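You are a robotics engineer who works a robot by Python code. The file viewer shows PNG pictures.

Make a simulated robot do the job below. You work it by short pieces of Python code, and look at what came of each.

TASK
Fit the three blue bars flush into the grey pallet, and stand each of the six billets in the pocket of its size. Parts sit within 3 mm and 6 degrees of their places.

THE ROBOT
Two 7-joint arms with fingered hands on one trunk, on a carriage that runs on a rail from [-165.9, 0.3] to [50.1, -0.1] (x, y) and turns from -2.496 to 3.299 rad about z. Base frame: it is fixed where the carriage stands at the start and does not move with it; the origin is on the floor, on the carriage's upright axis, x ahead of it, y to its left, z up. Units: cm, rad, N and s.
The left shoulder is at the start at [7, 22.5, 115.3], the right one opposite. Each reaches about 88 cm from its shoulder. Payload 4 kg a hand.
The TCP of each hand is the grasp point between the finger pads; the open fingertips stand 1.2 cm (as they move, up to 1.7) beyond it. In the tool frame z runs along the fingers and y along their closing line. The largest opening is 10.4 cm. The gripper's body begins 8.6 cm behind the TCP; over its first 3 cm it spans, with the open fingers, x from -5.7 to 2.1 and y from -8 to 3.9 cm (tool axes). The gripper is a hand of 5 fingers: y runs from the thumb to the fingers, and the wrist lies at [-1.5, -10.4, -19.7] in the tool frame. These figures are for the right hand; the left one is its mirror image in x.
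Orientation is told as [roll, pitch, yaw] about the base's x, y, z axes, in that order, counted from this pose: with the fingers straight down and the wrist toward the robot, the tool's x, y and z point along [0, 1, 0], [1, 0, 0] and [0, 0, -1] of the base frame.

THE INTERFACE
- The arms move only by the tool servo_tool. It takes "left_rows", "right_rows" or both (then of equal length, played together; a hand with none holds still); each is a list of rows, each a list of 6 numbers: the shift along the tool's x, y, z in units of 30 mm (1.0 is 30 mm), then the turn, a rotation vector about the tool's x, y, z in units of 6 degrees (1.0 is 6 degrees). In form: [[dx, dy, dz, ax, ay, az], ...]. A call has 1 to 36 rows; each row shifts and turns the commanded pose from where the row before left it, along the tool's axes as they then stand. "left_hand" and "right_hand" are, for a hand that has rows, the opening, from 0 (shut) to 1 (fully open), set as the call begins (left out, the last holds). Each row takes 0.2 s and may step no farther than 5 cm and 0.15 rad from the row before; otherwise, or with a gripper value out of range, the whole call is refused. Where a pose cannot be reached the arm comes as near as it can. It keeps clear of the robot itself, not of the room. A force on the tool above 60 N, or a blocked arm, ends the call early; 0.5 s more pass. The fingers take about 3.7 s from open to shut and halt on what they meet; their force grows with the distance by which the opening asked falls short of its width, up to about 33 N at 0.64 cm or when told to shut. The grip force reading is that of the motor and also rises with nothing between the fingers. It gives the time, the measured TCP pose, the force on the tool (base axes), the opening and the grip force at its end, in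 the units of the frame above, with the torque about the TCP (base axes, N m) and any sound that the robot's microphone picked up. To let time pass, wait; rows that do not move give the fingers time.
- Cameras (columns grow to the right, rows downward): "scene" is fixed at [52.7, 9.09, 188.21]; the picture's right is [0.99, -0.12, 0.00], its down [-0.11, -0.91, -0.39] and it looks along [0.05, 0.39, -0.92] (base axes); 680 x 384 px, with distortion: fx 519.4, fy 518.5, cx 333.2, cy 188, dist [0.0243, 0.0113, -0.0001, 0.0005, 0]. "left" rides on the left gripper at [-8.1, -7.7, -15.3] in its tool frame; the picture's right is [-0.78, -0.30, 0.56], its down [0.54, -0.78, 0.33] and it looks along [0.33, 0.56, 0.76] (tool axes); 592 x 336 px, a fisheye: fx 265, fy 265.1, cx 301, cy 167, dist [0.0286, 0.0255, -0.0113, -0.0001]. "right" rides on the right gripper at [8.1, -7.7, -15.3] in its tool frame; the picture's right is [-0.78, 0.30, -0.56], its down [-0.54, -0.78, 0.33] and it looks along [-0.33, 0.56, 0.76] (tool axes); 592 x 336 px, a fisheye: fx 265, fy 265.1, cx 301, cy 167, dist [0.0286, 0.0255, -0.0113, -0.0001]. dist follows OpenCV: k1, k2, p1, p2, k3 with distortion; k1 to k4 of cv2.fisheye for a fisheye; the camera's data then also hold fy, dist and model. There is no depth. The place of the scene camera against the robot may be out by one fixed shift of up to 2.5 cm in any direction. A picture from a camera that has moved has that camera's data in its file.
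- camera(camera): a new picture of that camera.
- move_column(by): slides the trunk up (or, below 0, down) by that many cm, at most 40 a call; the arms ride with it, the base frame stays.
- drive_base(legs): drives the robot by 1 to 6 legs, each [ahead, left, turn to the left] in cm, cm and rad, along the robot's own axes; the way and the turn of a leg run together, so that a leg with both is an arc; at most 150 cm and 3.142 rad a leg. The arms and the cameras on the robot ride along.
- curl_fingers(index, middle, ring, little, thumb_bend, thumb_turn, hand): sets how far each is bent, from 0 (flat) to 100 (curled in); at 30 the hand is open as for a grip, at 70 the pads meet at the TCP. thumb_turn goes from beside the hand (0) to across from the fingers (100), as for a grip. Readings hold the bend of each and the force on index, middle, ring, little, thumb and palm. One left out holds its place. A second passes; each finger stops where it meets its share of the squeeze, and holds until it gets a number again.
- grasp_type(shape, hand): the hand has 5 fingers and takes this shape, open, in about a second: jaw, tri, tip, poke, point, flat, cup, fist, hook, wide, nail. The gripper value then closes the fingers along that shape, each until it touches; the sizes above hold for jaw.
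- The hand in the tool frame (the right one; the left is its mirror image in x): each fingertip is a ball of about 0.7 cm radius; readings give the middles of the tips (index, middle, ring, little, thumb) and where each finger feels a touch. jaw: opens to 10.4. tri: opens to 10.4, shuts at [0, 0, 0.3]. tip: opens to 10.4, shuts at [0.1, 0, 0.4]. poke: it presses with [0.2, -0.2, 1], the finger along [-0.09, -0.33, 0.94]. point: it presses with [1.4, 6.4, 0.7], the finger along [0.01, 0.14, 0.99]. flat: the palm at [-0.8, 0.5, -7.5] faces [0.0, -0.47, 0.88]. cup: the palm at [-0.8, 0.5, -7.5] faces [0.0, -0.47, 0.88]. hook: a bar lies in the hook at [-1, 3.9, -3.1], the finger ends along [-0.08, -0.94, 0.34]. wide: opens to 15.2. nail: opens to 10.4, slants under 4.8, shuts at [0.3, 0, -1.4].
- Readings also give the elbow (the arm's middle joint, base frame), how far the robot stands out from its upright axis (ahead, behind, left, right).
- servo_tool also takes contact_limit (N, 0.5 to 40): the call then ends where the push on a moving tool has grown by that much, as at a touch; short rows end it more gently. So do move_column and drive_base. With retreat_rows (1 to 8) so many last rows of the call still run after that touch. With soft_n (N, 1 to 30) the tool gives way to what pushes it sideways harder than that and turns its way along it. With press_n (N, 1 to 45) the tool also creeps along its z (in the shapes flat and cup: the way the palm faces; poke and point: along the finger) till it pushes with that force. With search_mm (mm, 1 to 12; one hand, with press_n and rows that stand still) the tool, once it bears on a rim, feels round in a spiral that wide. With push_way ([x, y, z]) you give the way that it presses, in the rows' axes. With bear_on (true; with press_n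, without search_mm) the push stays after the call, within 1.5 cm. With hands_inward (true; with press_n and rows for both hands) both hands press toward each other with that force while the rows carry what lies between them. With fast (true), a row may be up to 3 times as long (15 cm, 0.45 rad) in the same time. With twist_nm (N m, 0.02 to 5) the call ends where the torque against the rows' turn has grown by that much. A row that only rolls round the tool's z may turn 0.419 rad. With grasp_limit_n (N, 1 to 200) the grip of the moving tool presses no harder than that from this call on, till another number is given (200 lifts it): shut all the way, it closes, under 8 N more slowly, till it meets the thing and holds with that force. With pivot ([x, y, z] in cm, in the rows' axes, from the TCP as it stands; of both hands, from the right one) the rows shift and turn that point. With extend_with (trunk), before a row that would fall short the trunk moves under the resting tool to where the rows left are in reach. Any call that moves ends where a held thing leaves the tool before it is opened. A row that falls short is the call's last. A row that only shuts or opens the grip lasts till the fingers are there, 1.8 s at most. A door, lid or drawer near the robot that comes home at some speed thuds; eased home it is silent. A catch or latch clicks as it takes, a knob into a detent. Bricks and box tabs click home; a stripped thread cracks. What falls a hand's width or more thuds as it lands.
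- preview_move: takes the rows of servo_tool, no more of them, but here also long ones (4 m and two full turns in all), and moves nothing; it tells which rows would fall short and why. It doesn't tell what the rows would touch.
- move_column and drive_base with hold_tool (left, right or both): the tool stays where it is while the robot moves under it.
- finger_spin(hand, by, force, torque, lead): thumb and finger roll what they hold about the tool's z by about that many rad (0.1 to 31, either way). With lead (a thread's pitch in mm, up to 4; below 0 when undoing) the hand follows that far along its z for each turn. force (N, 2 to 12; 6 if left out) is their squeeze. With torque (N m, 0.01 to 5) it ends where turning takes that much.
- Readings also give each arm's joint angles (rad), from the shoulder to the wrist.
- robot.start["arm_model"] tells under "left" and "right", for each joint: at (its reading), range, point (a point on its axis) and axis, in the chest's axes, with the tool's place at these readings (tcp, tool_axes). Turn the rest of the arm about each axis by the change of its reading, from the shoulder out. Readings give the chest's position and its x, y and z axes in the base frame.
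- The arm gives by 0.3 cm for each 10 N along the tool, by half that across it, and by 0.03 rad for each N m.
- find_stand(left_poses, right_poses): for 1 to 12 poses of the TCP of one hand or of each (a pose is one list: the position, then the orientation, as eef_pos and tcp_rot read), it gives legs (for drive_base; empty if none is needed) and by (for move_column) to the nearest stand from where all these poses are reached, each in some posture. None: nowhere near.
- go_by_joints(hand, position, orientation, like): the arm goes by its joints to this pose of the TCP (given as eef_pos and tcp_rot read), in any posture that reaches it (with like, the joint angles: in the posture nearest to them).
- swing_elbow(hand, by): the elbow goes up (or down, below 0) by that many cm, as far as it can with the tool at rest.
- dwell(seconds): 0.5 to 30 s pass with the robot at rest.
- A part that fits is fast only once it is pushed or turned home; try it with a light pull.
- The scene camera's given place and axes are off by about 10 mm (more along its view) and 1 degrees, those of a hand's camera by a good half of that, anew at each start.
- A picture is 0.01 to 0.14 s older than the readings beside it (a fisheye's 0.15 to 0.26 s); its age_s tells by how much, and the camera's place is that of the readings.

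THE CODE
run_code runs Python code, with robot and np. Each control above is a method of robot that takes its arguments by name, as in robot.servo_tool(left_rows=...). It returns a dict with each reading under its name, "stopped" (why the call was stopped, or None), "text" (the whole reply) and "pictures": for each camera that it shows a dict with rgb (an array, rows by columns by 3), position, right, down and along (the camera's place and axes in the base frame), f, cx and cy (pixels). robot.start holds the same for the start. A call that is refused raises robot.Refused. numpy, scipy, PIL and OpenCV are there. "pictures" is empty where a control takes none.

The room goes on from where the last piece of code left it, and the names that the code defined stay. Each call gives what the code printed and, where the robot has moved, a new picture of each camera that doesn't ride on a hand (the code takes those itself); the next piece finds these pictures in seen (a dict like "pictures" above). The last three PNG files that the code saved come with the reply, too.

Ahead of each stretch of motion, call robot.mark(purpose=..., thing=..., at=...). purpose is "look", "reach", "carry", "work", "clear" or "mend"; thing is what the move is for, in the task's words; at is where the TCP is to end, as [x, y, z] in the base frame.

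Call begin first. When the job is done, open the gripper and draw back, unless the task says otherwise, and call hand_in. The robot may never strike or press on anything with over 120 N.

Request:
begin()

```text
The code runs in /workdir/runs/start0.
time_s: 0.0
left_eef_pos: [37.23, 52.42, 107.45]
left_tcp_rot: [0.0, 0.001, 0.0]
left_contact_force: [-0.5, 0.4, 0.6]
left_ft_torque: [0.02, 0.02, 0.01]
left_opening: 10.37
left_grasp_force: 0.1
left_shape: jaw
left_bend: [30.0, 30.0, 30.0, 30.0, 30.0, 97.0]
left_finger forces: [0.1, 0.0, 0.1, 0.0, 0.0, 0.0]
left_fingertips: [[-0.62, 5.76, 0.28], [1.13, 5.93, 0.37], [2.82, 6.0, -0.01], [4.38, 5.72, -1.82], [0.1, -5.96, 0.17]]
left_joint angles: [-0.513, 1.211, 1.206, 2.002, 1.452, -1.649, 0.093]
left_elbow: [2.67, 54.89, 105.98]
right_eef_pos: [51.83, 5.19, 107.85]
right_tcp_rot: [0.001, 0.0, -0.002]
right_contact_force: [0.7, 0.5, 0.3]
right_ft_torque: [-0.03, 0.02, 0.05]
right_opening: 10.4
right_grasp_force: 0.1
right_shape: jaw
right_bend: [30.0, 30.0, 30.0, 30.0, 30.0, 97.0]
right_finger forces: [0.1, 0.0, 0.1, 0.0, 0.0, 0.0]
right_fingertips: [[0.53, 5.77, 0.27], [-1.04, 5.88, 0.4], [-2.8, 5.96, -0.02], [-4.28, 5.78, -1.94], [-0.02, -5.8, 0.18]]
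right_joint angles: [1.831, 0.227, -1.482, 1.772, 1.203, -1.642, 1.517]
right_elbow: [39.65, -28.34, 123.96]
trunk travel left (down, up): [-64.8, 29.2]
robot x, y, heading: [0.02, -0.34, -0.0]
stands out: [72.1, 187.9, 61.0, 33.7]
chest position: [0.02, 0.05, 115.31]
chest axes: [[1.0, 0.0, 0.0], [0.0, 1.0, 0.0], [0.0, 0.0, 1.0]]
at 0 s; pictures: scene
```

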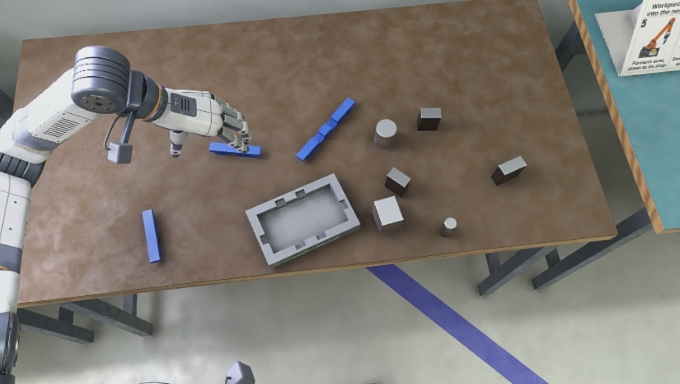

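```python
import cv2, json
from PIL import Image
s=robot.start
for k,v in s.items():
    if k not in('pictures','text'): print(k,v)
print({k:{kk:(vv if kk!='rgb' else vv.shape) for kk,vv in v.items()} for k,v in s['pictures'].items()})
print([m for m in dir(robot) if not m.startswith('_')])
ims=[robot.camera(camera='scene')['pictures']['scene']['rgb'].astype(float) for i in range(8)]
sc=np.mean(ims,0)
print(np.std(ims,0).mean())
def crop(im,x0,y0,x1,y1,z,name):
    c=np.clip(im[y0:y1,x0:x1],0,255).astype(np.uint8)
    c=cv2.resize(c,None,fx=z,fy=z,interpolation=cv2.INTER_CUBIC)
    Image.fromarray(c).save(name)
crop(sc,230,80,550,280,4,'a.png')
l=robot.camera(camera='left')['pictures']['left']; r=robot.camera(camera='right')['pictures']['right']
crop(l['rgb'],0,0,592,336,2,'l.png');crop(r['rgb'],0,0,592,336,2,'r.png')
```

```text
stopped None
time_s 0.0
left_eef_pos [37.23, 52.42, 107.45]
left_tcp_rot [0.0, 0.001, 0.0]
left_contact_force [-0.5, 0.4, 0.6]
left_ft_torque [0.02, 0.02, 0.01]
left_opening 10.37
left_grasp_force 0.1
left_shape jaw
left_bend [30.0, 30.0, 30.0, 30.0, 30.0, 97.0]
left_finger forces [0.1, 0.0, 0.1, 0.0, 0.0, 0.0]
left_fingertips [[-0.62, 5.76, 0.28], [1.13, 5.93, 0.37], [2.82, 6.0, -0.01], [4.38, 5.72, -1.82], [0.1, -5.96, 0.17]]
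left_joint angles [-0.513, 1.211, 1.206, 2.002, 1.452, -1.649, 0.093]
left_elbow [2.67, 54.89, 105.98]
right_eef_pos [51.83, 5.19, 107.85]
right_tcp_rot [0.001, 0.0, -0.002]
right_contact_force [0.7, 0.5, 0.3]
right_ft_torque [-0.03, 0.02, 0.05]
right_opening 10.4
right_grasp_force 0.1
right_shape jaw
right_bend [30.0, 30.0, 30.0, 30.0, 30.0, 97.0]
right_finger forces [0.1, 0.0, 0.1, 0.0, 0.0, 0.0]
right_fingertips [[0.53, 5.77, 0.27], [-1.04, 5.88, 0.4], [-2.8, 5.96, -0.02], [-4.28, 5.78, -1.94], [-0.02, -5.8, 0.18]]
right_joint angles [1.831, 0.227, -1.482, 1.772, 1.203, -1.642, 1.517]
right_elbow [39.65, -28.34, 123.96]
trunk travel left (down, up) [-64.8, 29.2]
robot x, y, heading [0.02, -0.34, -0.0]
stands out [72.1, 187.9, 61.0, 33.7]
chest position [0.02, 0.05, 115.31]
chest axes [[1.0, 0.0, 0.0], [0.0, 1.0, 0.0], [0.0, 0.0, 1.0]]
arm_model {'left': {'at': [-0.51348, 1.21073, 1.20532, 2.00189, 1.45176, -1.64969, 0.09198], 'range': [[-1.15192, 2.96706], [-0.40143, 2.56563], [-2.56563, 2.56563], [0.03491, 2.51327], [-2.86234, 2.86234], [-2.00713, 2.00713], [-3.00197, 3.00197]], 'point': [[7.0, 15.5, 0.0], [7.0, 22.5, 0.0], [5.23, 32.05, -3.13], [2.59, 54.98, -9.26], [10.53, 56.01, -2.57], [26.75, 54.01, 11.8], [30.06, 54.0, 7.41]], 'axis': [[0.0, -1.0, 0.0], [0.871, 0.0, -0.4912], [0.1731, -0.9359, 0.3069], [0.6492, -0.1259, -0.7501], [-0.7452, 0.0921, -0.6604], [-0.0741, -0.9957, -0.0552], [-0.6019, 0.0005, 0.7986]], 'slides': [False, False, False, False, False, False, False], 'tcp': [37.19, 52.5, -7.92], 'tool_axes': [[0.0007, 1.0, 0.0], [1.0, -0.0007, 0.0001], [0.0001, 0.0, -1.0]]}, 'right': {'at': [1.83137, 0.22672, -1.48144, 1.77133, 1.20236, -1.64235, 1.51652], 'range': [[-1.15192, 2.96706], [-0.40143, 2.56563], [-2.56563, 2.56563], [0.03491, 2.51327], [-2.86234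, 2.86234], [-2.00713, 2.00713], [-3.00197, 3.00197]], 'point': [[7.0, -15.5, 0.0], [7.0, -22.5, 0.0], [16.6, -24.79, 2.56], [39.4, -28.2, 8.82], [41.34, -18.06, 10.3], [41.38, 3.61, 12.28], [44.69, 3.61, 7.89]], 'axis': [[0.0, -1.0, 0.0], [0.2577, 0.0, -0.9662], [0.9415, -0.2249, 0.2511], [-0.276, -0.0869, 0.9572], [0.0019, 0.9959, 0.091], [0.7973, -0.0564, 0.601], [0.6019, -0.0001, -0.7986]], 'slides': [False, False, False, False, False, False, False], 'tcp': [51.83, 5.11, -7.44], 'tool_axes': [[0.0017, 1.0, 0.0012], [1.0, -0.0017, 0.0001], [0.0001, 0.0012, -1.0]]}}
{'scene': {'position': array([ 52.7 ,   9.09, 188.21]), 'right': array([ 0.9923, -0.124 ,  0.    ]), 'down': array([-0.1141, -0.913 , -0.3916]), 'along': array([ 0.0486,  0.3886, -0.9201]), 'f': 519.4, 'cx': 333.2, 'cy': 188.0, 'fy': 518.5, 'dist': array([ 0.0243,  0.0113, -0.0001,  0.0005,  0.    ]), 'model': 'radial', 'age_s': 0.1, 'rgb': (384, 680, 3)}, 'right': {'position': array([ 44.08,  13.22, 123.29]), 'right': array([ 0.2956, -0.7766,  0.5563]), 'down': array([-0.7768, -0.5344, -0.3332]), 'along': array([ 0.556 , -0.3337, -0.7613]), 'f': 265.0, 'cx': 301.0, 'cy': 167.0, 'fy': 265.1, 'dist': array([ 0.0286,  0.0255, -0.0113, -0.0001]), 'model': 'fisheye', 'age_s': 0.223, 'rgb': (336, 592, 3)}, 'left': {'position': array([ 29.71,  44.23, 122.76]), 'right': array([-0.2952, -0.7759, -0.5575]), 'down': array([-0.7773,  0.5344, -0.332 ]), 'along': array([ 0.5555,  0.3354, -0.7609]), 'f': 265.0, 'cx': 301.0, 'cy': 167.0, 'fy': 265.1, 'dist': array([ 0.0286,  0.0255, -0.0113, -0.0001]), 'model': 'fisheye', 'age_s': 0.2, 'rgb': (336, 592, 3)}}
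['Refused', 'start']
0.6904638460166663
at 0 s; pictures: a.png, l.png, r.png
```

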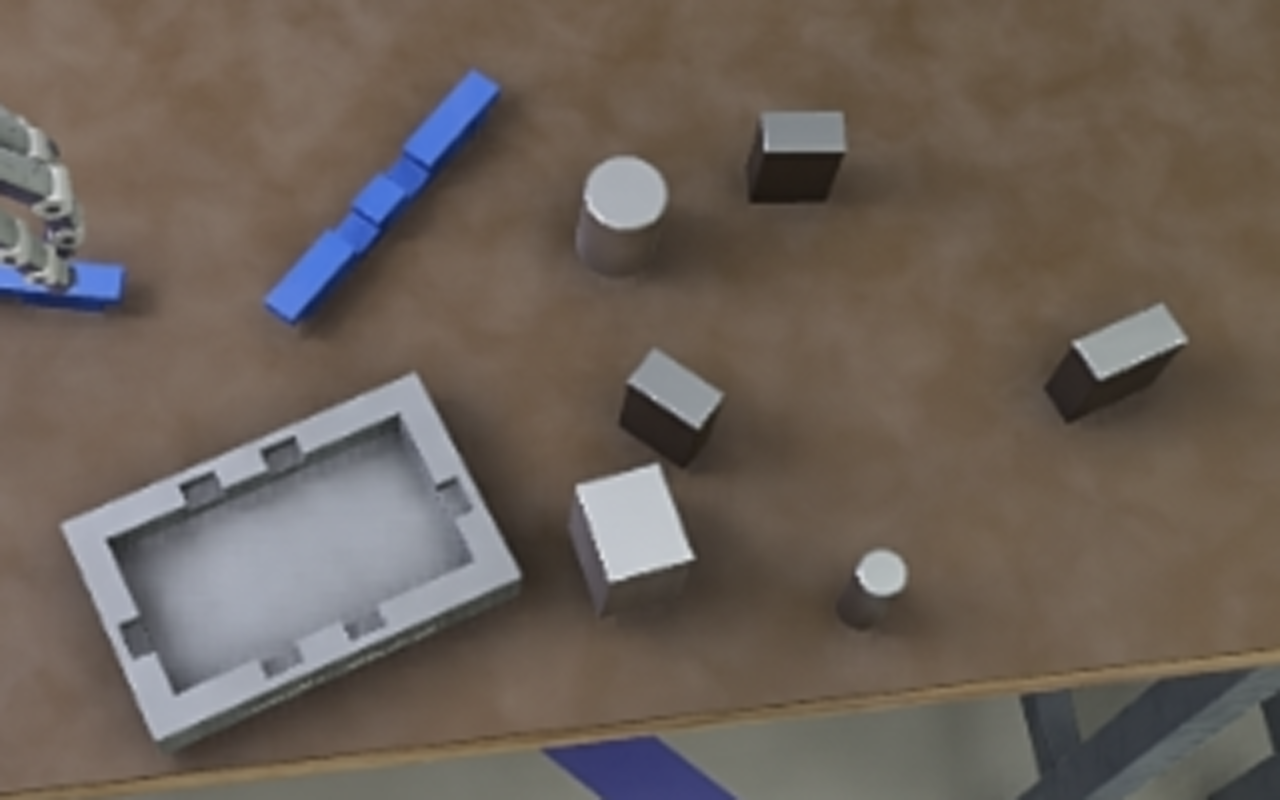

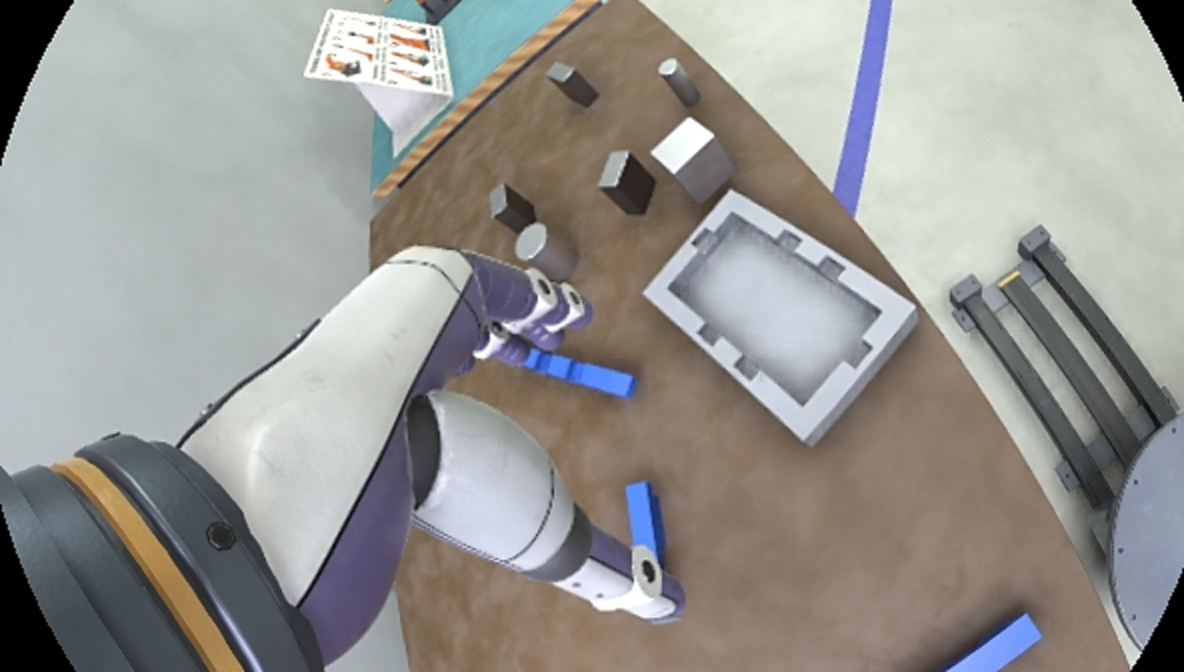

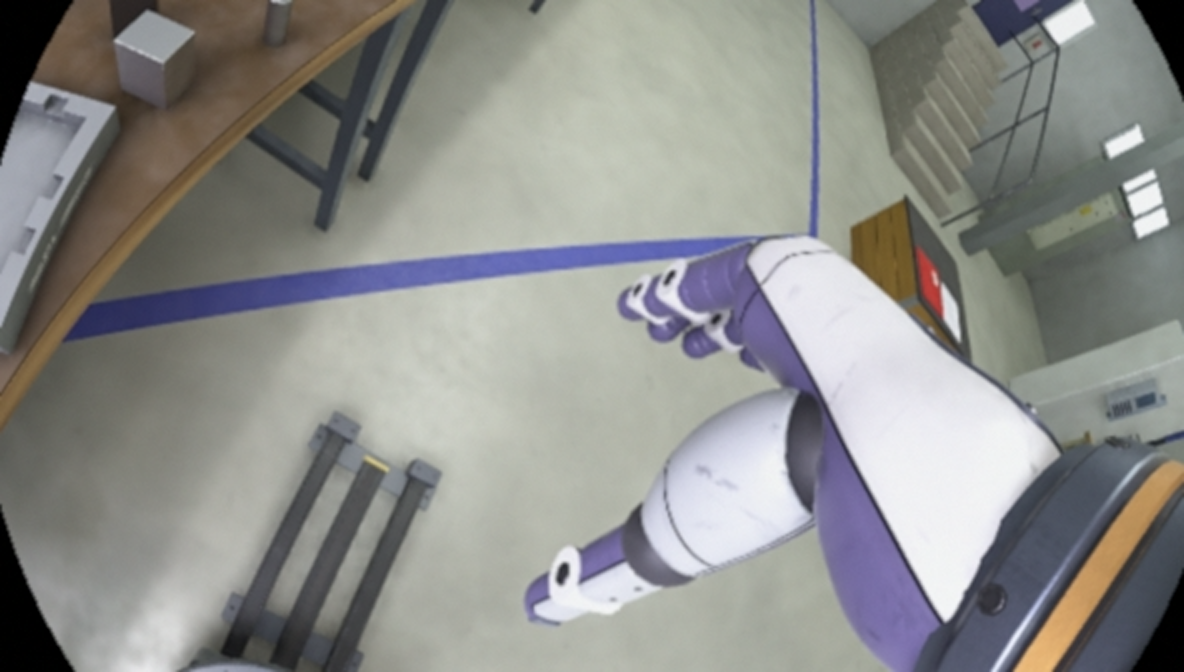

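```python
from scipy.spatial.transform import Rotation as Rot
from scipy.optimize import least_squares
import pickle
def snap(cam,n=8):
    ps=[robot.camera(camera=cam)['pictures'][cam] for i in range(n)]
    p=dict(ps[-1]); p['rgb']=np.mean([q['rgb'].astype(float) for q in ps],0); p['name']=cam
    return p
def camR(c):
    R=np.array([c['right'],c['down'],c['along']],float)
    U,_,Vt=np.linalg.svd(R); return U@Vt
def projc(c,Q):
    Q=np.atleast_2d(Q); d=c['dist']
    if c['model']=='fisheye':
        r=np.hypot(Q[:,0],Q[:,1]); th=np.arctan2(r,Q[:,2])
        td=th*(1+d[0]*th**2+d[1]*th**4+d[2]*th**6+d[3]*th**8)
        x=td*Q[:,0]/r; y=td*Q[:,1]/r
    else:
        a=Q[:,0]/Q[:,2]; b=Q[:,1]/Q[:,2]; r2=a*a+b*b
        k=1+d[0]*r2+d[1]*r2**2+d[4]*r2**3
        x=a*k+2*d[2]*a*b+d[3]*(r2+2*a*a); y=b*k+d[2]*(r2+2*b*b)+2*d[3]*a*b
    return np.c_[c['f']*x+c['cx'],c['fy']*y+c['cy']]
def proj(c,P):
    P=np.atleast_2d(np.array(P,float))
    return projc(c,(P-c['position'])@camR(c).T)
def ray(c,uv):
    uv=np.array(uv,float).reshape(-1,1,2)
    K=np.array([[c['f'],0,c['cx']],[0,c['fy'],c['cy']],[0,0,1]])
    if c['model']=='fisheye': n=cv2.fisheye.undistortPoints(uv,K,np.array(c['dist']))
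    else: n=cv2.undistortPoints(uv,K,np.array(c['dist']))
    n=n.reshape(-1,2); d=np.c_[n,np.ones(len(n))]@camR(c)
    return d/np.linalg.norm(d,axis=1)[:,None]
def onz(c,uv,z):
    d=ray(c,uv); t=(z-c['position'][2])/d[:,2]
    return c['position']+d*t[:,None]
def tri(obs):
    A=np.zeros((3,3));b=np.zeros(3)
    for c,uv in obs:
        d=ray(c,uv)[0];M=np.eye(3)-np.outer(d,d);A+=M;b+=M@c['position']
    P=np.linalg.solve(A,b)
    return P,[np.round(proj(c,P)[0]-uv,1) for c,uv in obs]
def view(c,x0,y0,x1,y1,z,name,segs=None,gamma=1,grid=10,gain=1):
    im=c['rgb'] if isinstance(c,dict) else c
    a=255*(np.clip(gain*im[y0:y1,x0:x1],0,255)/255)**gamma
    a=np.clip(cv2.resize(a.astype(np.float32),None,fx=z,fy=z,interpolation=cv2.INTER_CUBIC),0,255).astype(np.uint8).copy()
    if grid:
        for x in range((x0//grid+1)*grid,x1,grid):
            X=int((x-x0+.5)*z); cv2.line(a,(X,0),(X,8),(255,255,0),1); cv2.putText(a,str(x),(X-12,20),0,.38,(255,255,0),1)
            for y in range((y0//grid+1)*grid,y1,grid):
                cv2.circle(a,(X,int((y-y0+.5)*z)),1,(255,255,0),-1)
        for y in range((y0//grid+1)*grid,y1,grid):
            Y=int((y-y0+.5)*z); cv2.line(a,(0,Y),(8,Y),(255,255,0),1); cv2.putText(a,str(y),(10,Y+4),0,.38,(255,255,0),1)
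    if segs is not None:
        for A,B in segs:
            pts=proj(c,np.linspace(A,B,12))
            q=((pts-[x0,y0]+.5)*z-.5)*16
            if np.abs(q).max()<1e6: cv2.polylines(a,[q.round().astype(np.int32)],False,(255,0,0),1,cv2.LINE_AA,4)
    if name: Image.fromarray(a).save(name)
    return a
np.set_printoptions(precision=3,suppress=True,linewidth=160)
S0=snap('scene',16);L0=snap('left',16);R0=snap('right',16)
view(S0,235,165,375,275,9,'a.png')
view(L0,310,85,470,230,7,'l.png')
view(R0,0,0,160,190,6,'r.png')
```

```text
at 0 s; pictures: a.png, l.png, r.png
```

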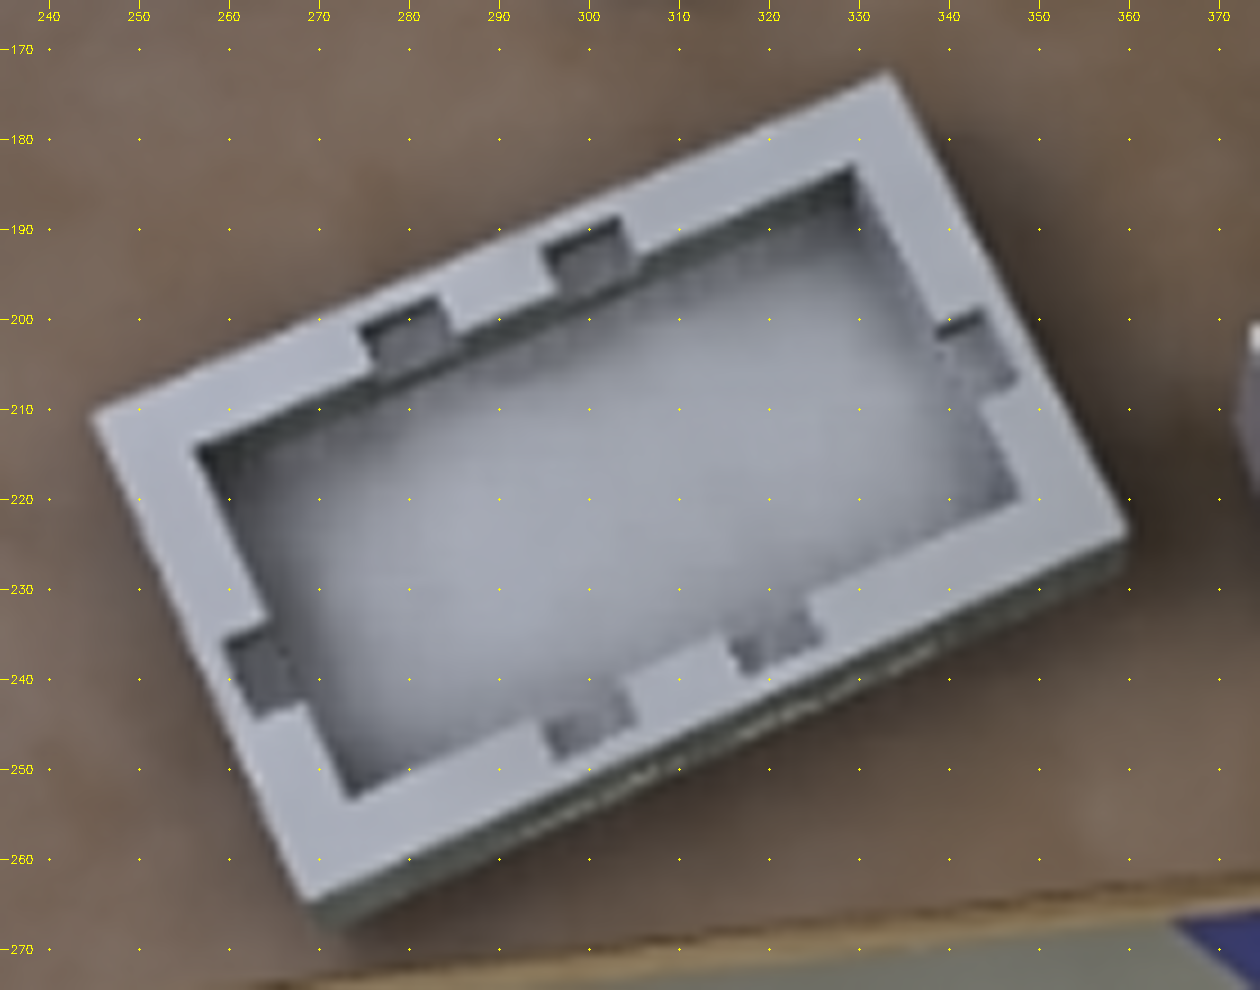

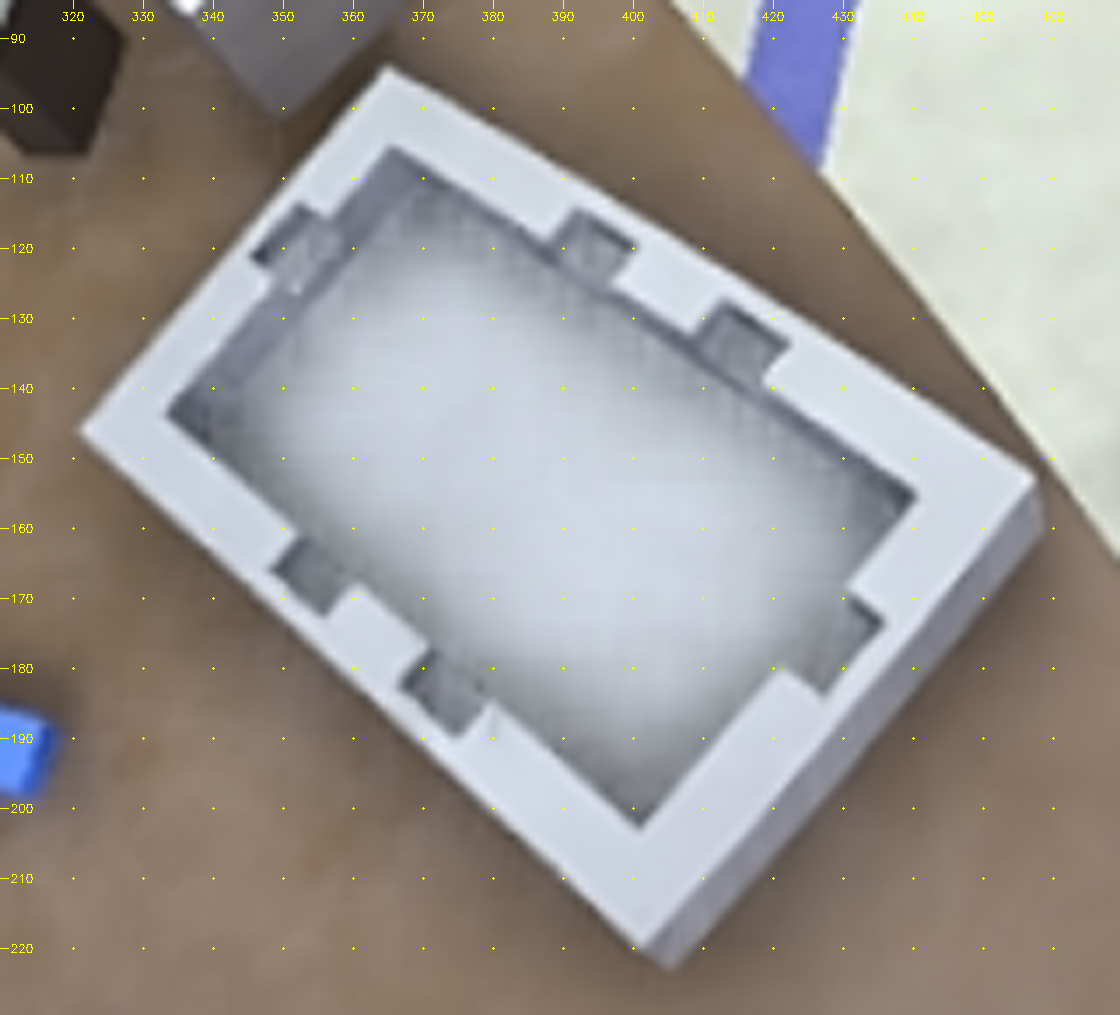

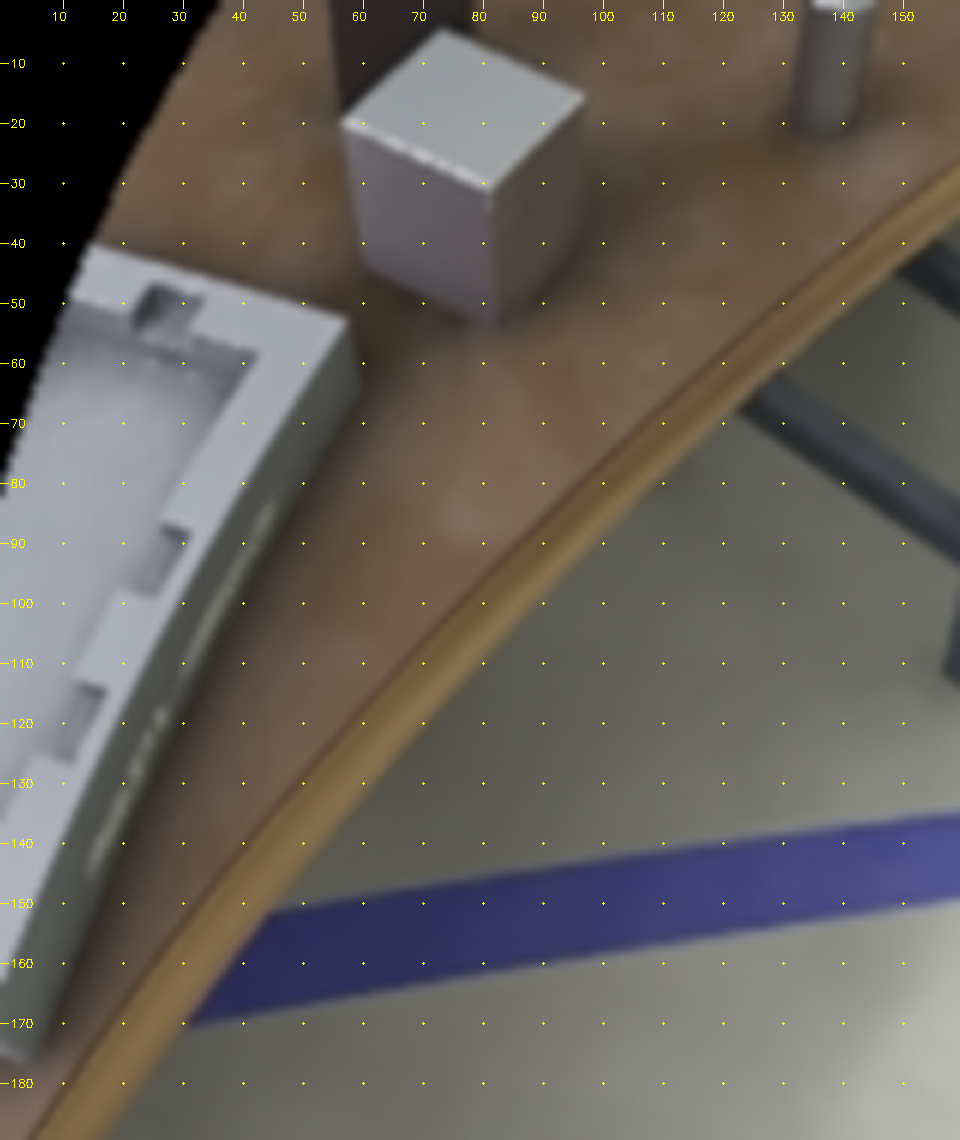

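```python
so=[(244.3,210.5),(333.3,172),(360.2,223.5),(268.5,265)]
lo=[(400.5,219.7),(320.7,146),(364.7,93.7),(457.7,153)]
si=[(256,214.3),(329.5,182.6),(348,220),(273.3,253.5)]
li=[(401,203),(333,143.5),(365.5,105.3),(440.7,155.3)]
for a,b in list(zip(so,lo))+list(zip(si,li)): print(tri([(S0,a),(L0,b)]))
print(tri([(R0,(57.5,52.5)),(L0,lo[2])]),tri([(R0,(57.5,52.5)),(S0,so[2])]))
print(tri([(R0,(42.5,58.3)),(L0,li[2])]))
view(S0,360,95,535,245,7,'a.png',gamma=.8)
view(S0,195,90,365,170,7,'b.png',gamma=.8)
view(L0,235,20,375,150,8,'l.png',gamma=.8)
```

```text
(array([39.062, 49.006, 87.06 ]), [array([-0.1,  0.2]), array([-0.4, -0. ])])
(array([58.544, 55.896, 85.404]), [array([-0.1,  1.6]), array([-1.9,  0.4])])
(array([62.688, 43.728, 85.238]), [array([-0.2,  0.6]), array([-0.7,  0.1])])
(array([43.139, 37.225, 85.907]), [array([ 0.2, -0.3]), array([0.5, 0.1])])
(array([41.315, 47.995, 86.525]), [array([-0.3,  0.6]), array([-0.9, -0.1])])
(array([57.414, 53.561, 85.393]), [array([-0.2,  1.4]), array([-1.6,  0.3])])
(array([60.266, 44.818, 85.294]), [array([-0.1,  0.5]), array([-0.6,  0. ])])
(array([44.274, 39.458, 85.968]), [array([ 0.1, -0.2]), array([0.3, 0.1])])
(array([62.971, 43.688, 85.13 ]), [array([-0.3,  1.3]), array([-1. , -0.7])]) (array([62.829, 43.6  , 85.626]), [array([-1. ,  0.1]), array([0.7, 0.5])])
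(array([60.526, 44.802, 85.195]), [array([-0.3,  1.2]), array([-0.9, -0.7])])
at 0 s; pictures: a.png, b.png, l.png
```

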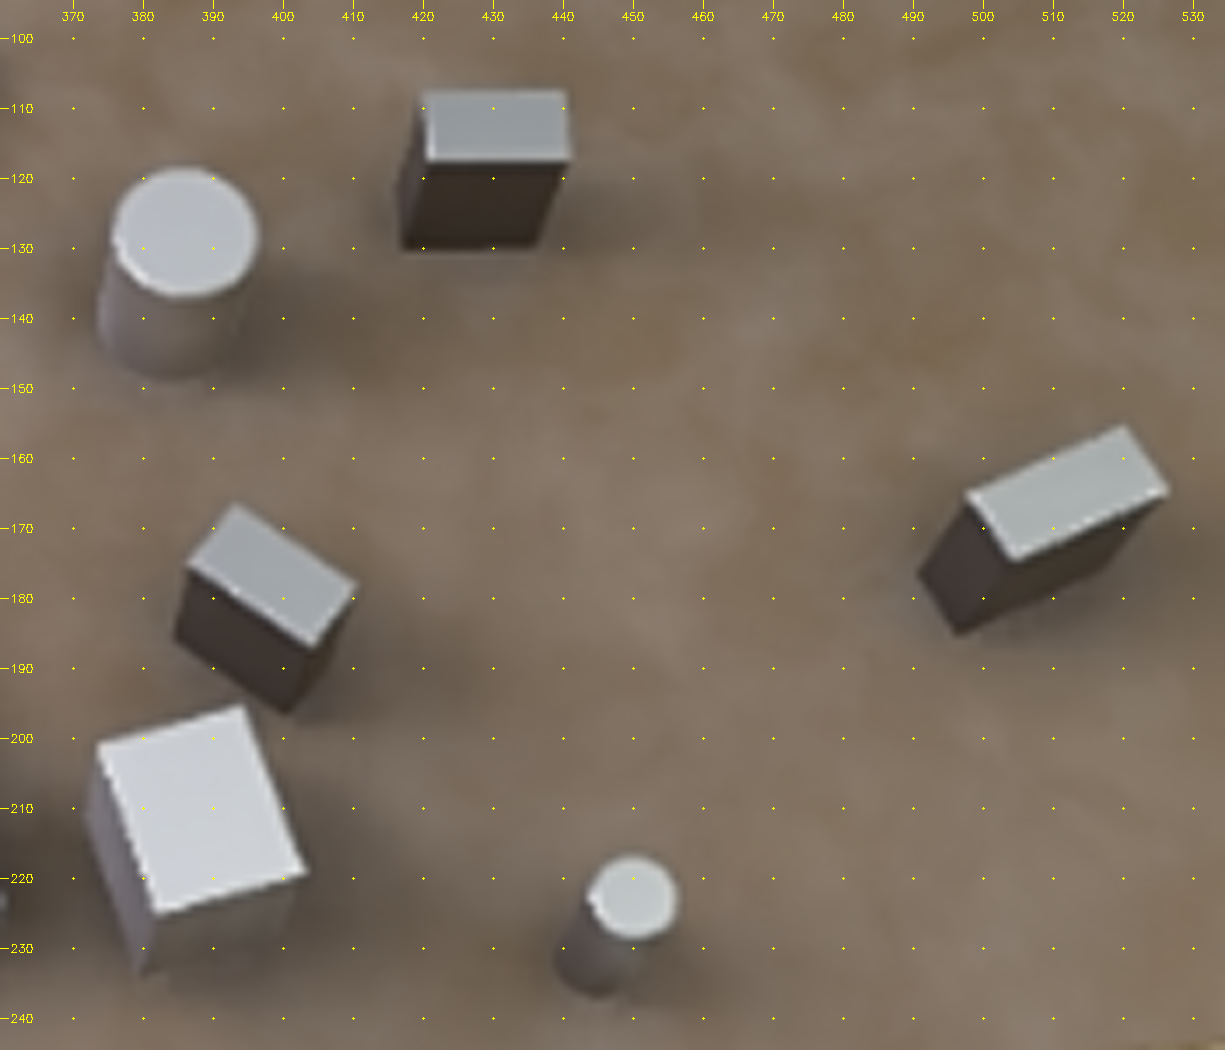

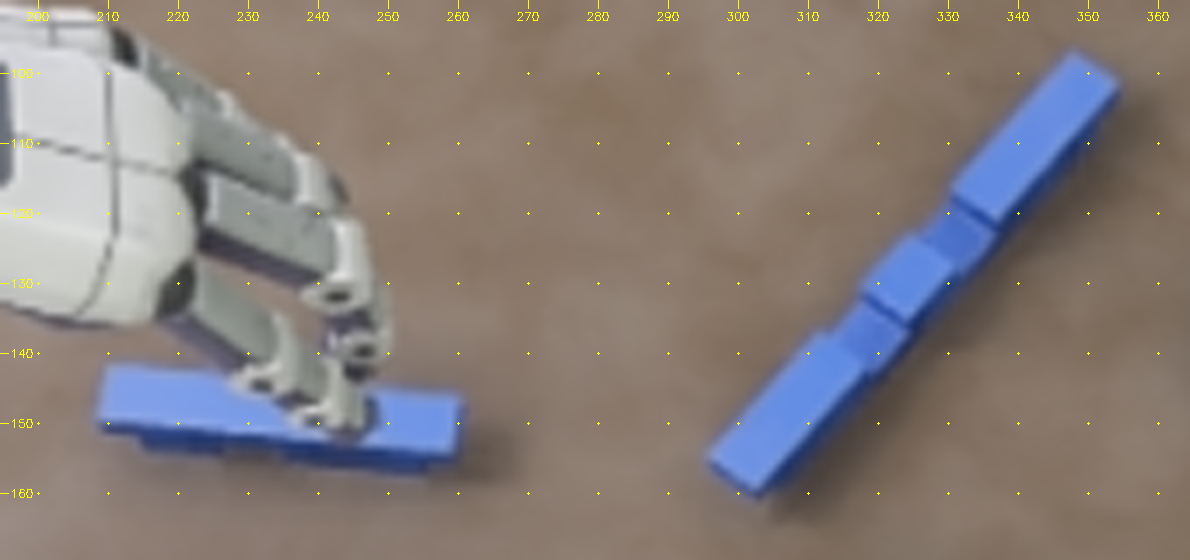

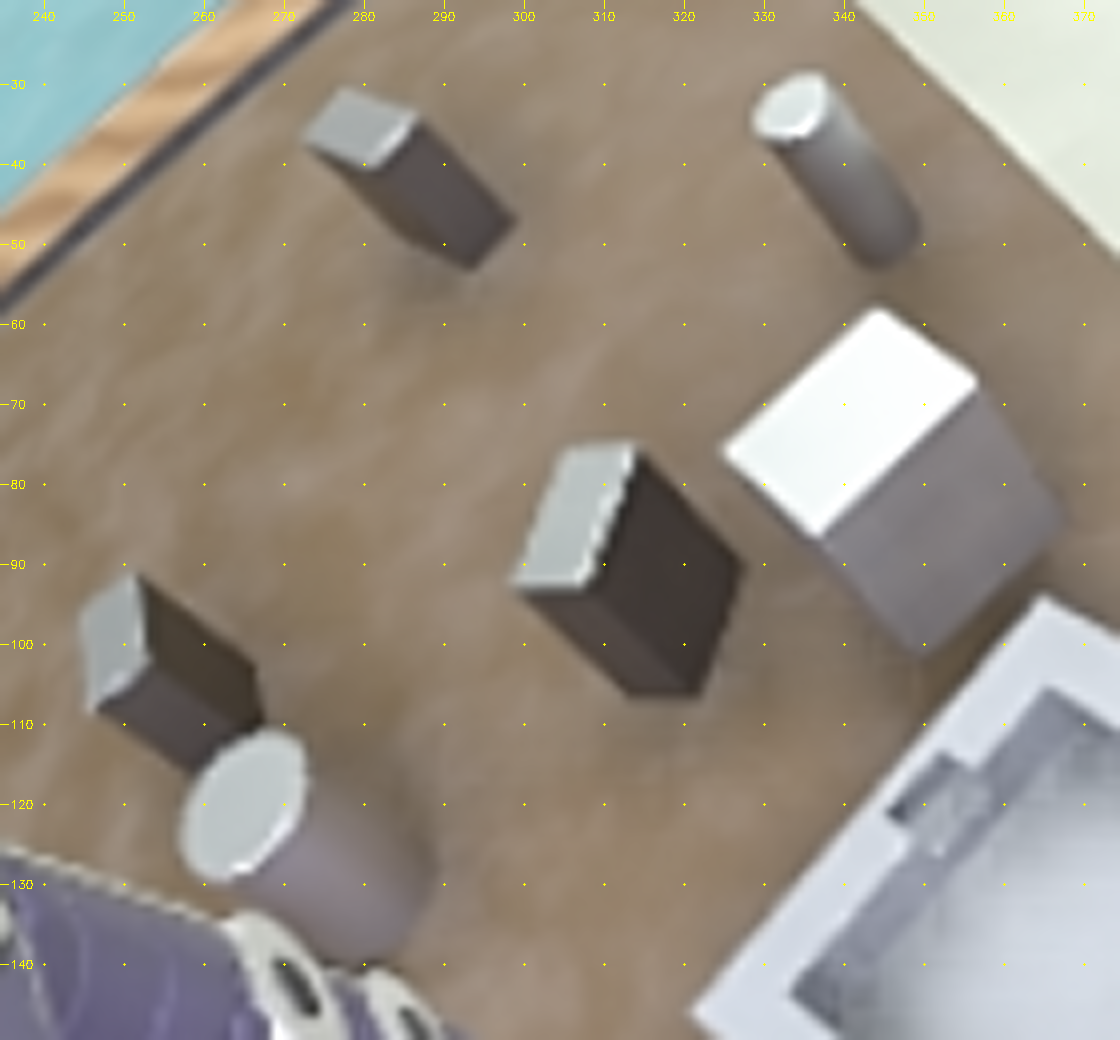

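```python
a=view(S0,130,200,175,272,12,None,gamma=.7)
b=view(L0,300,230,345,302,12,None,gamma=.7)
Image.fromarray(np.hstack([a,b])).save('a.png')
a=view(L0,250,165,330,205,14,None,gamma=.7)
b=view(L0,455,296,535,336,14,None,gamma=.7)
Image.fromarray(np.vstack([a,b])).save('b.png')
view(S0,0,0,680,384,2,'c.png',grid=50)
```

```text
at 0 s; pictures: a.png, b.png, c.png
```

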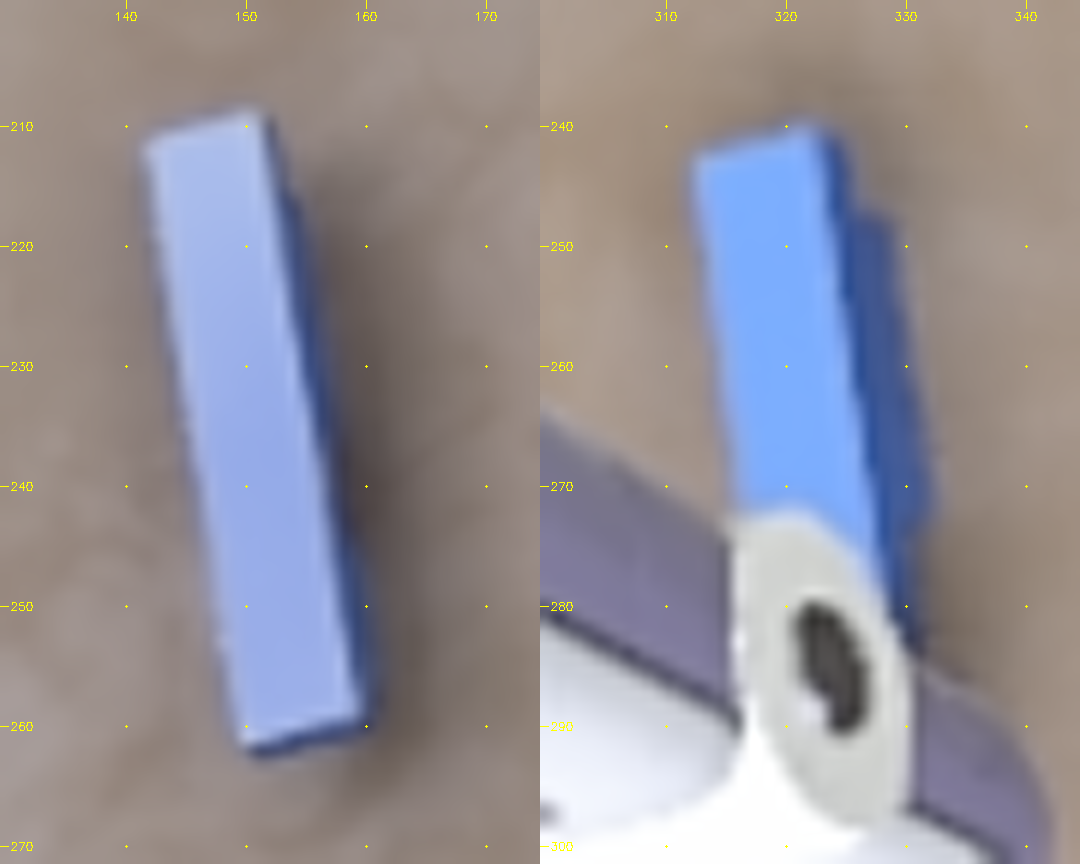

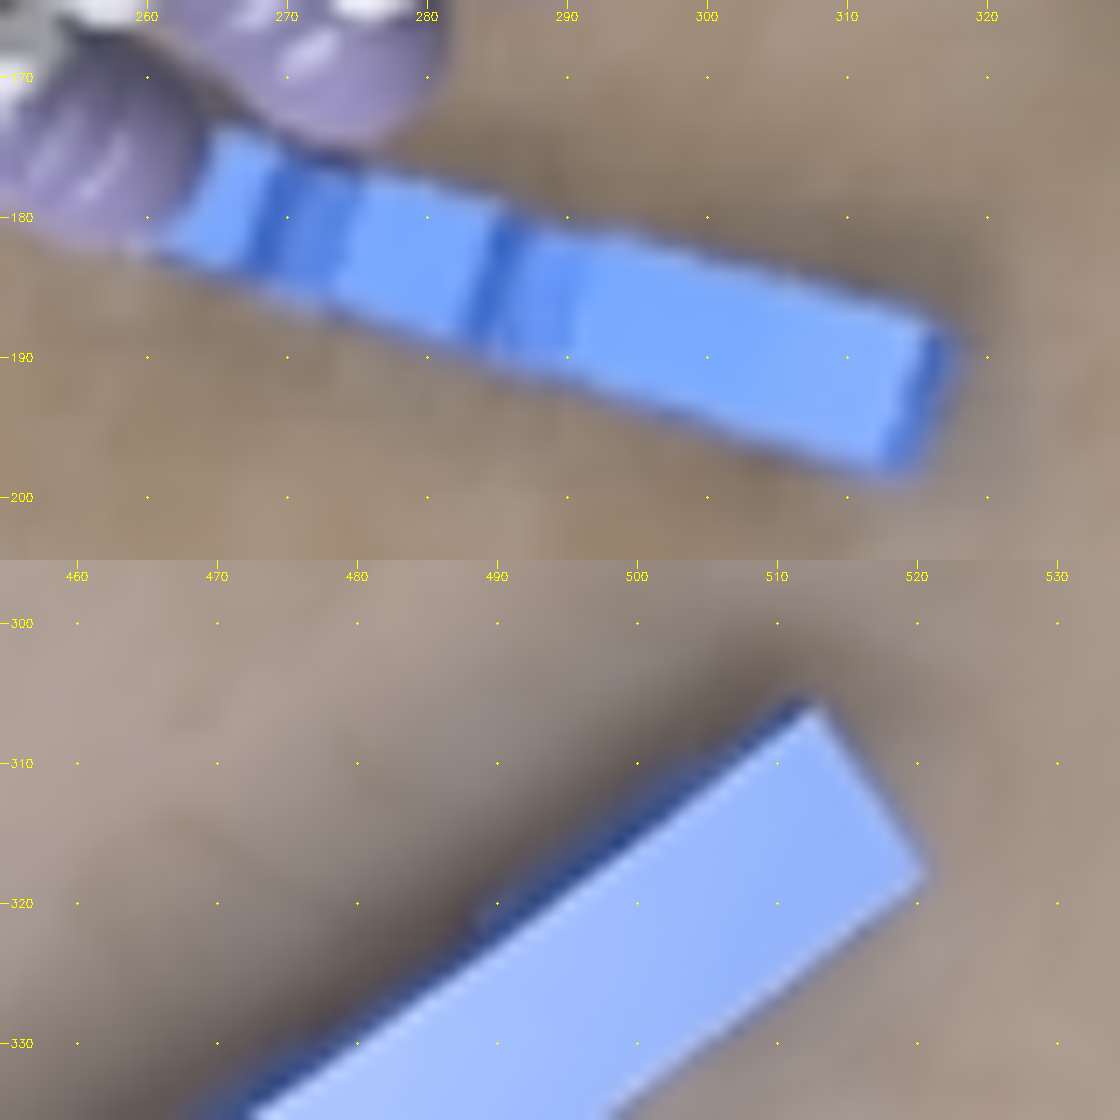

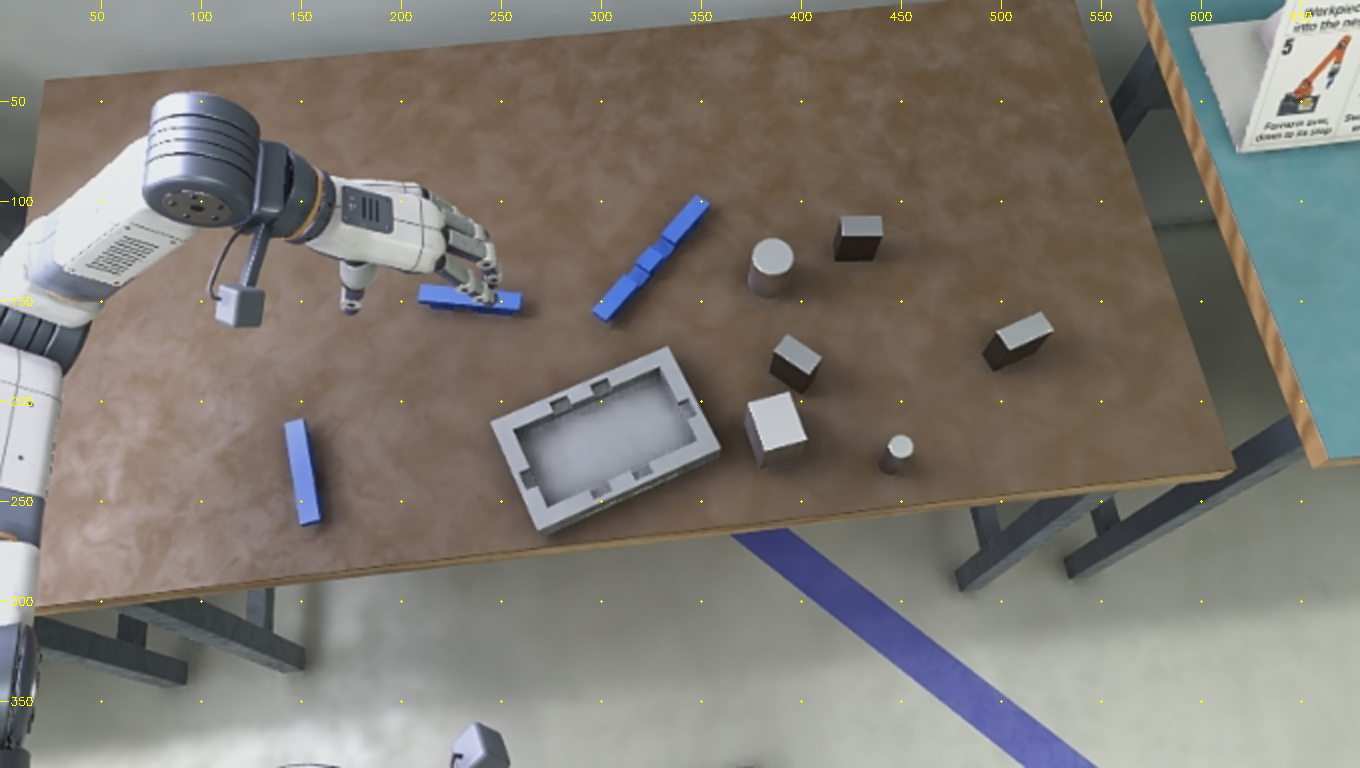

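```python
zp=85.5
def rect(P):
    P=np.array(P)[:,:2]; c=P.mean(0); a=(P[1]-P[0]+P[2]-P[3])/2; b=(P[0]-P[3]+P[1]-P[2])/2
    return c,np.linalg.norm(a).round(2),np.linalg.norm(b).round(2),np.degrees(np.arctan2(a[1],a[0])).round(1),np.degrees(np.arctan2(b[1],b[0])).round(1)-90
for c,o,i in((S0,so,si),(L0,lo,li)):
    print(rect(onz(c,o,zp)),rect(onz(c,i,zp)))
def loc(P,c,ang):
    a=np.radians(ang);return (np.array(P)[:,:2]-c)@np.array([[np.cos(a),-np.sin(a)],[np.sin(a),np.cos(a)]])
c,_,_,an,_=rect(onz(S0,so,zp))
print(loc(onz(S0,[(274,200.8),(283,197),(294.6,192.2),(303.5,188.3),(343.6,198.7),(347.7,206.6),(326.2,235.6),(317.2,239.8),(305.4,245),(296.2,249),(263,244.5),(259.1,235.8)],zp),c,an))
c,_,_,an,_=rect(onz(L0,lo,zp))
print(loc(onz(L0,[(375,190),(366.5,182.5),(356,172.5),(348,165.7),(345.3,121),(352,113.4),(392,114),(400.6,119.6),(413,127),(422.7,133.2),(436,173.7),(427.3,184)],zp),c,an))
print('long',rect(onz(S0,[(295.5,155),(348,96.5),(355,101.5),(302.5,160)],85)))
print('s1',rect(onz(S0,[(209.3,141.5),(260.7,146),(259.8,154.5),(208,149.8)],85)))
print('s2',rect(onz(S0,[(149.2,261.7),(141.4,211),(151.2,208.3),(159.7,258.8)],85)))
zb=89
for n,p in dict(cube=[(373.3,200.7),(394.2,195.2),(403.5,219.3),(381.7,225.3)],m=[(393,166.2),(410.6,178),(404,187),(386.3,175)],f=[(419.7,107.5),(440.3,107.5),(441.2,117.5),(420.4,117.5)],lg=[(497.4,165),(520.2,155.2),(526.8,164.5),(504.2,174.7)]).items(): print(n,rect(onz(S0,p,zb)))
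print(onz(S0,[(386,127.6),(450,222.6)],zb))
print(tri([(S0,(373.3,200.7)),(L0,(336.5,87)),(R0,(56.3,19.8))]),tri([(S0,(381.7,225.3)),(L0,(357,67.3)),(R0,(81,31.5))]),tri([(S0,(379.7,234.3)),(L0,(368,84.5)),(R0,(82.3,54.5))]))
print(tri([(S0,(386.3,175)),(L0,(308,93))]),tri([(S0,(384.3,185.5)),(L0,(322,106.7))]))
```

```text
(array([50.815, 46.736]), np.float64(20.75), np.float64(13.09), np.float64(18.3), np.float64(18.400000000000006)) (array([50.813, 46.684]), np.float64(17.0), np.float64(9.41), np.float64(18.2), np.float64(17.799999999999997))
(array([50.861, 46.376]), np.float64(19.99), np.float64(12.58), np.float64(18.6), np.float64(18.5)) (array([50.816, 46.349]), np.float64(16.45), np.float64(9.01), np.float64(18.7), np.float64(18.700000000000003))
[[-3.904  5.875]
 [-1.831  5.857]
 [ 0.851  5.812]
 [ 2.944  5.824]
 [ 9.674 -0.045]
 [ 9.67  -2.041]
 [ 2.829 -5.91 ]
 [ 0.769 -5.934]
 [-1.884 -5.906]
 [-3.933 -5.874]
 [-9.699 -2.07 ]
 [-9.714  0.008]]
[[-3.798  5.655]
 [-1.852  5.683]
 [ 0.766  5.624]
 [ 2.771  5.671]
 [ 9.362 -0.042]
 [ 9.318 -1.882]
 [ 2.747 -5.685]
 [ 0.796 -5.664]
 [-1.793 -5.751]
 [-3.764 -5.777]
 [-9.452 -1.963]
 [-9.436 -0.023]]
long (array([58.356, 67.725]), np.float64(19.26), np.float64(2.06), np.float64(45.0), np.float64(43.69999999999999))
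s1 (array([37.485, 65.068]), np.float64(11.64), np.float64(2.11), np.float64(-12.8), np.float64(-9.599999999999994))
s2 (array([19.199, 46.977]), np.float64(11.46), np.float64(2.1), np.float64(99.1), np.float64(-260.4))
cube (array([68.446, 44.757]), np.float64(4.57), np.float64(5.54), np.float64(8.8), np.float64(9.5))
m (array([71.822, 51.896]), np.float64(4.49), np.float64(2.53), np.float64(-44.7), np.float64(-43.2))
f (array([81.495, 66.351]), np.float64(4.56), np.float64(2.56), np.float64(-7.2), np.float64(-7.299999999999997))
lg (array([96.043, 51.591]), np.float64(5.58), np.float64(2.48), np.float64(17.6), np.float64(19.299999999999997))
[[71.151 63.802 89.   ]
 [80.353 40.537 89.   ]]
(array([65.928, 47.314, 88.063]), [array([0.4, 0.8]), array([-1.8, -0.8]), array([-1.1,  1.6])]) (array([66.866, 41.897, 88.036]), [array([0.6, 0.3]), array([-0.9, -0.8]), array([-1.3,  1.5])]) (array([66.873, 41.926, 82.366]), [array([ 0.3, -0.2]), array([-0.6, -0.7]), array([-0.7,  1.3])])
(array([69.501, 52.817, 87.721]), [array([-0.1,  1.3]), array([-1.4,  0.3])]) (array([69.574, 52.808, 82.101]), [array([-0.1,  1.2]), array([-1.2,  0.2])])
at 0 s; pictures: none, as the robot has not moved
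```

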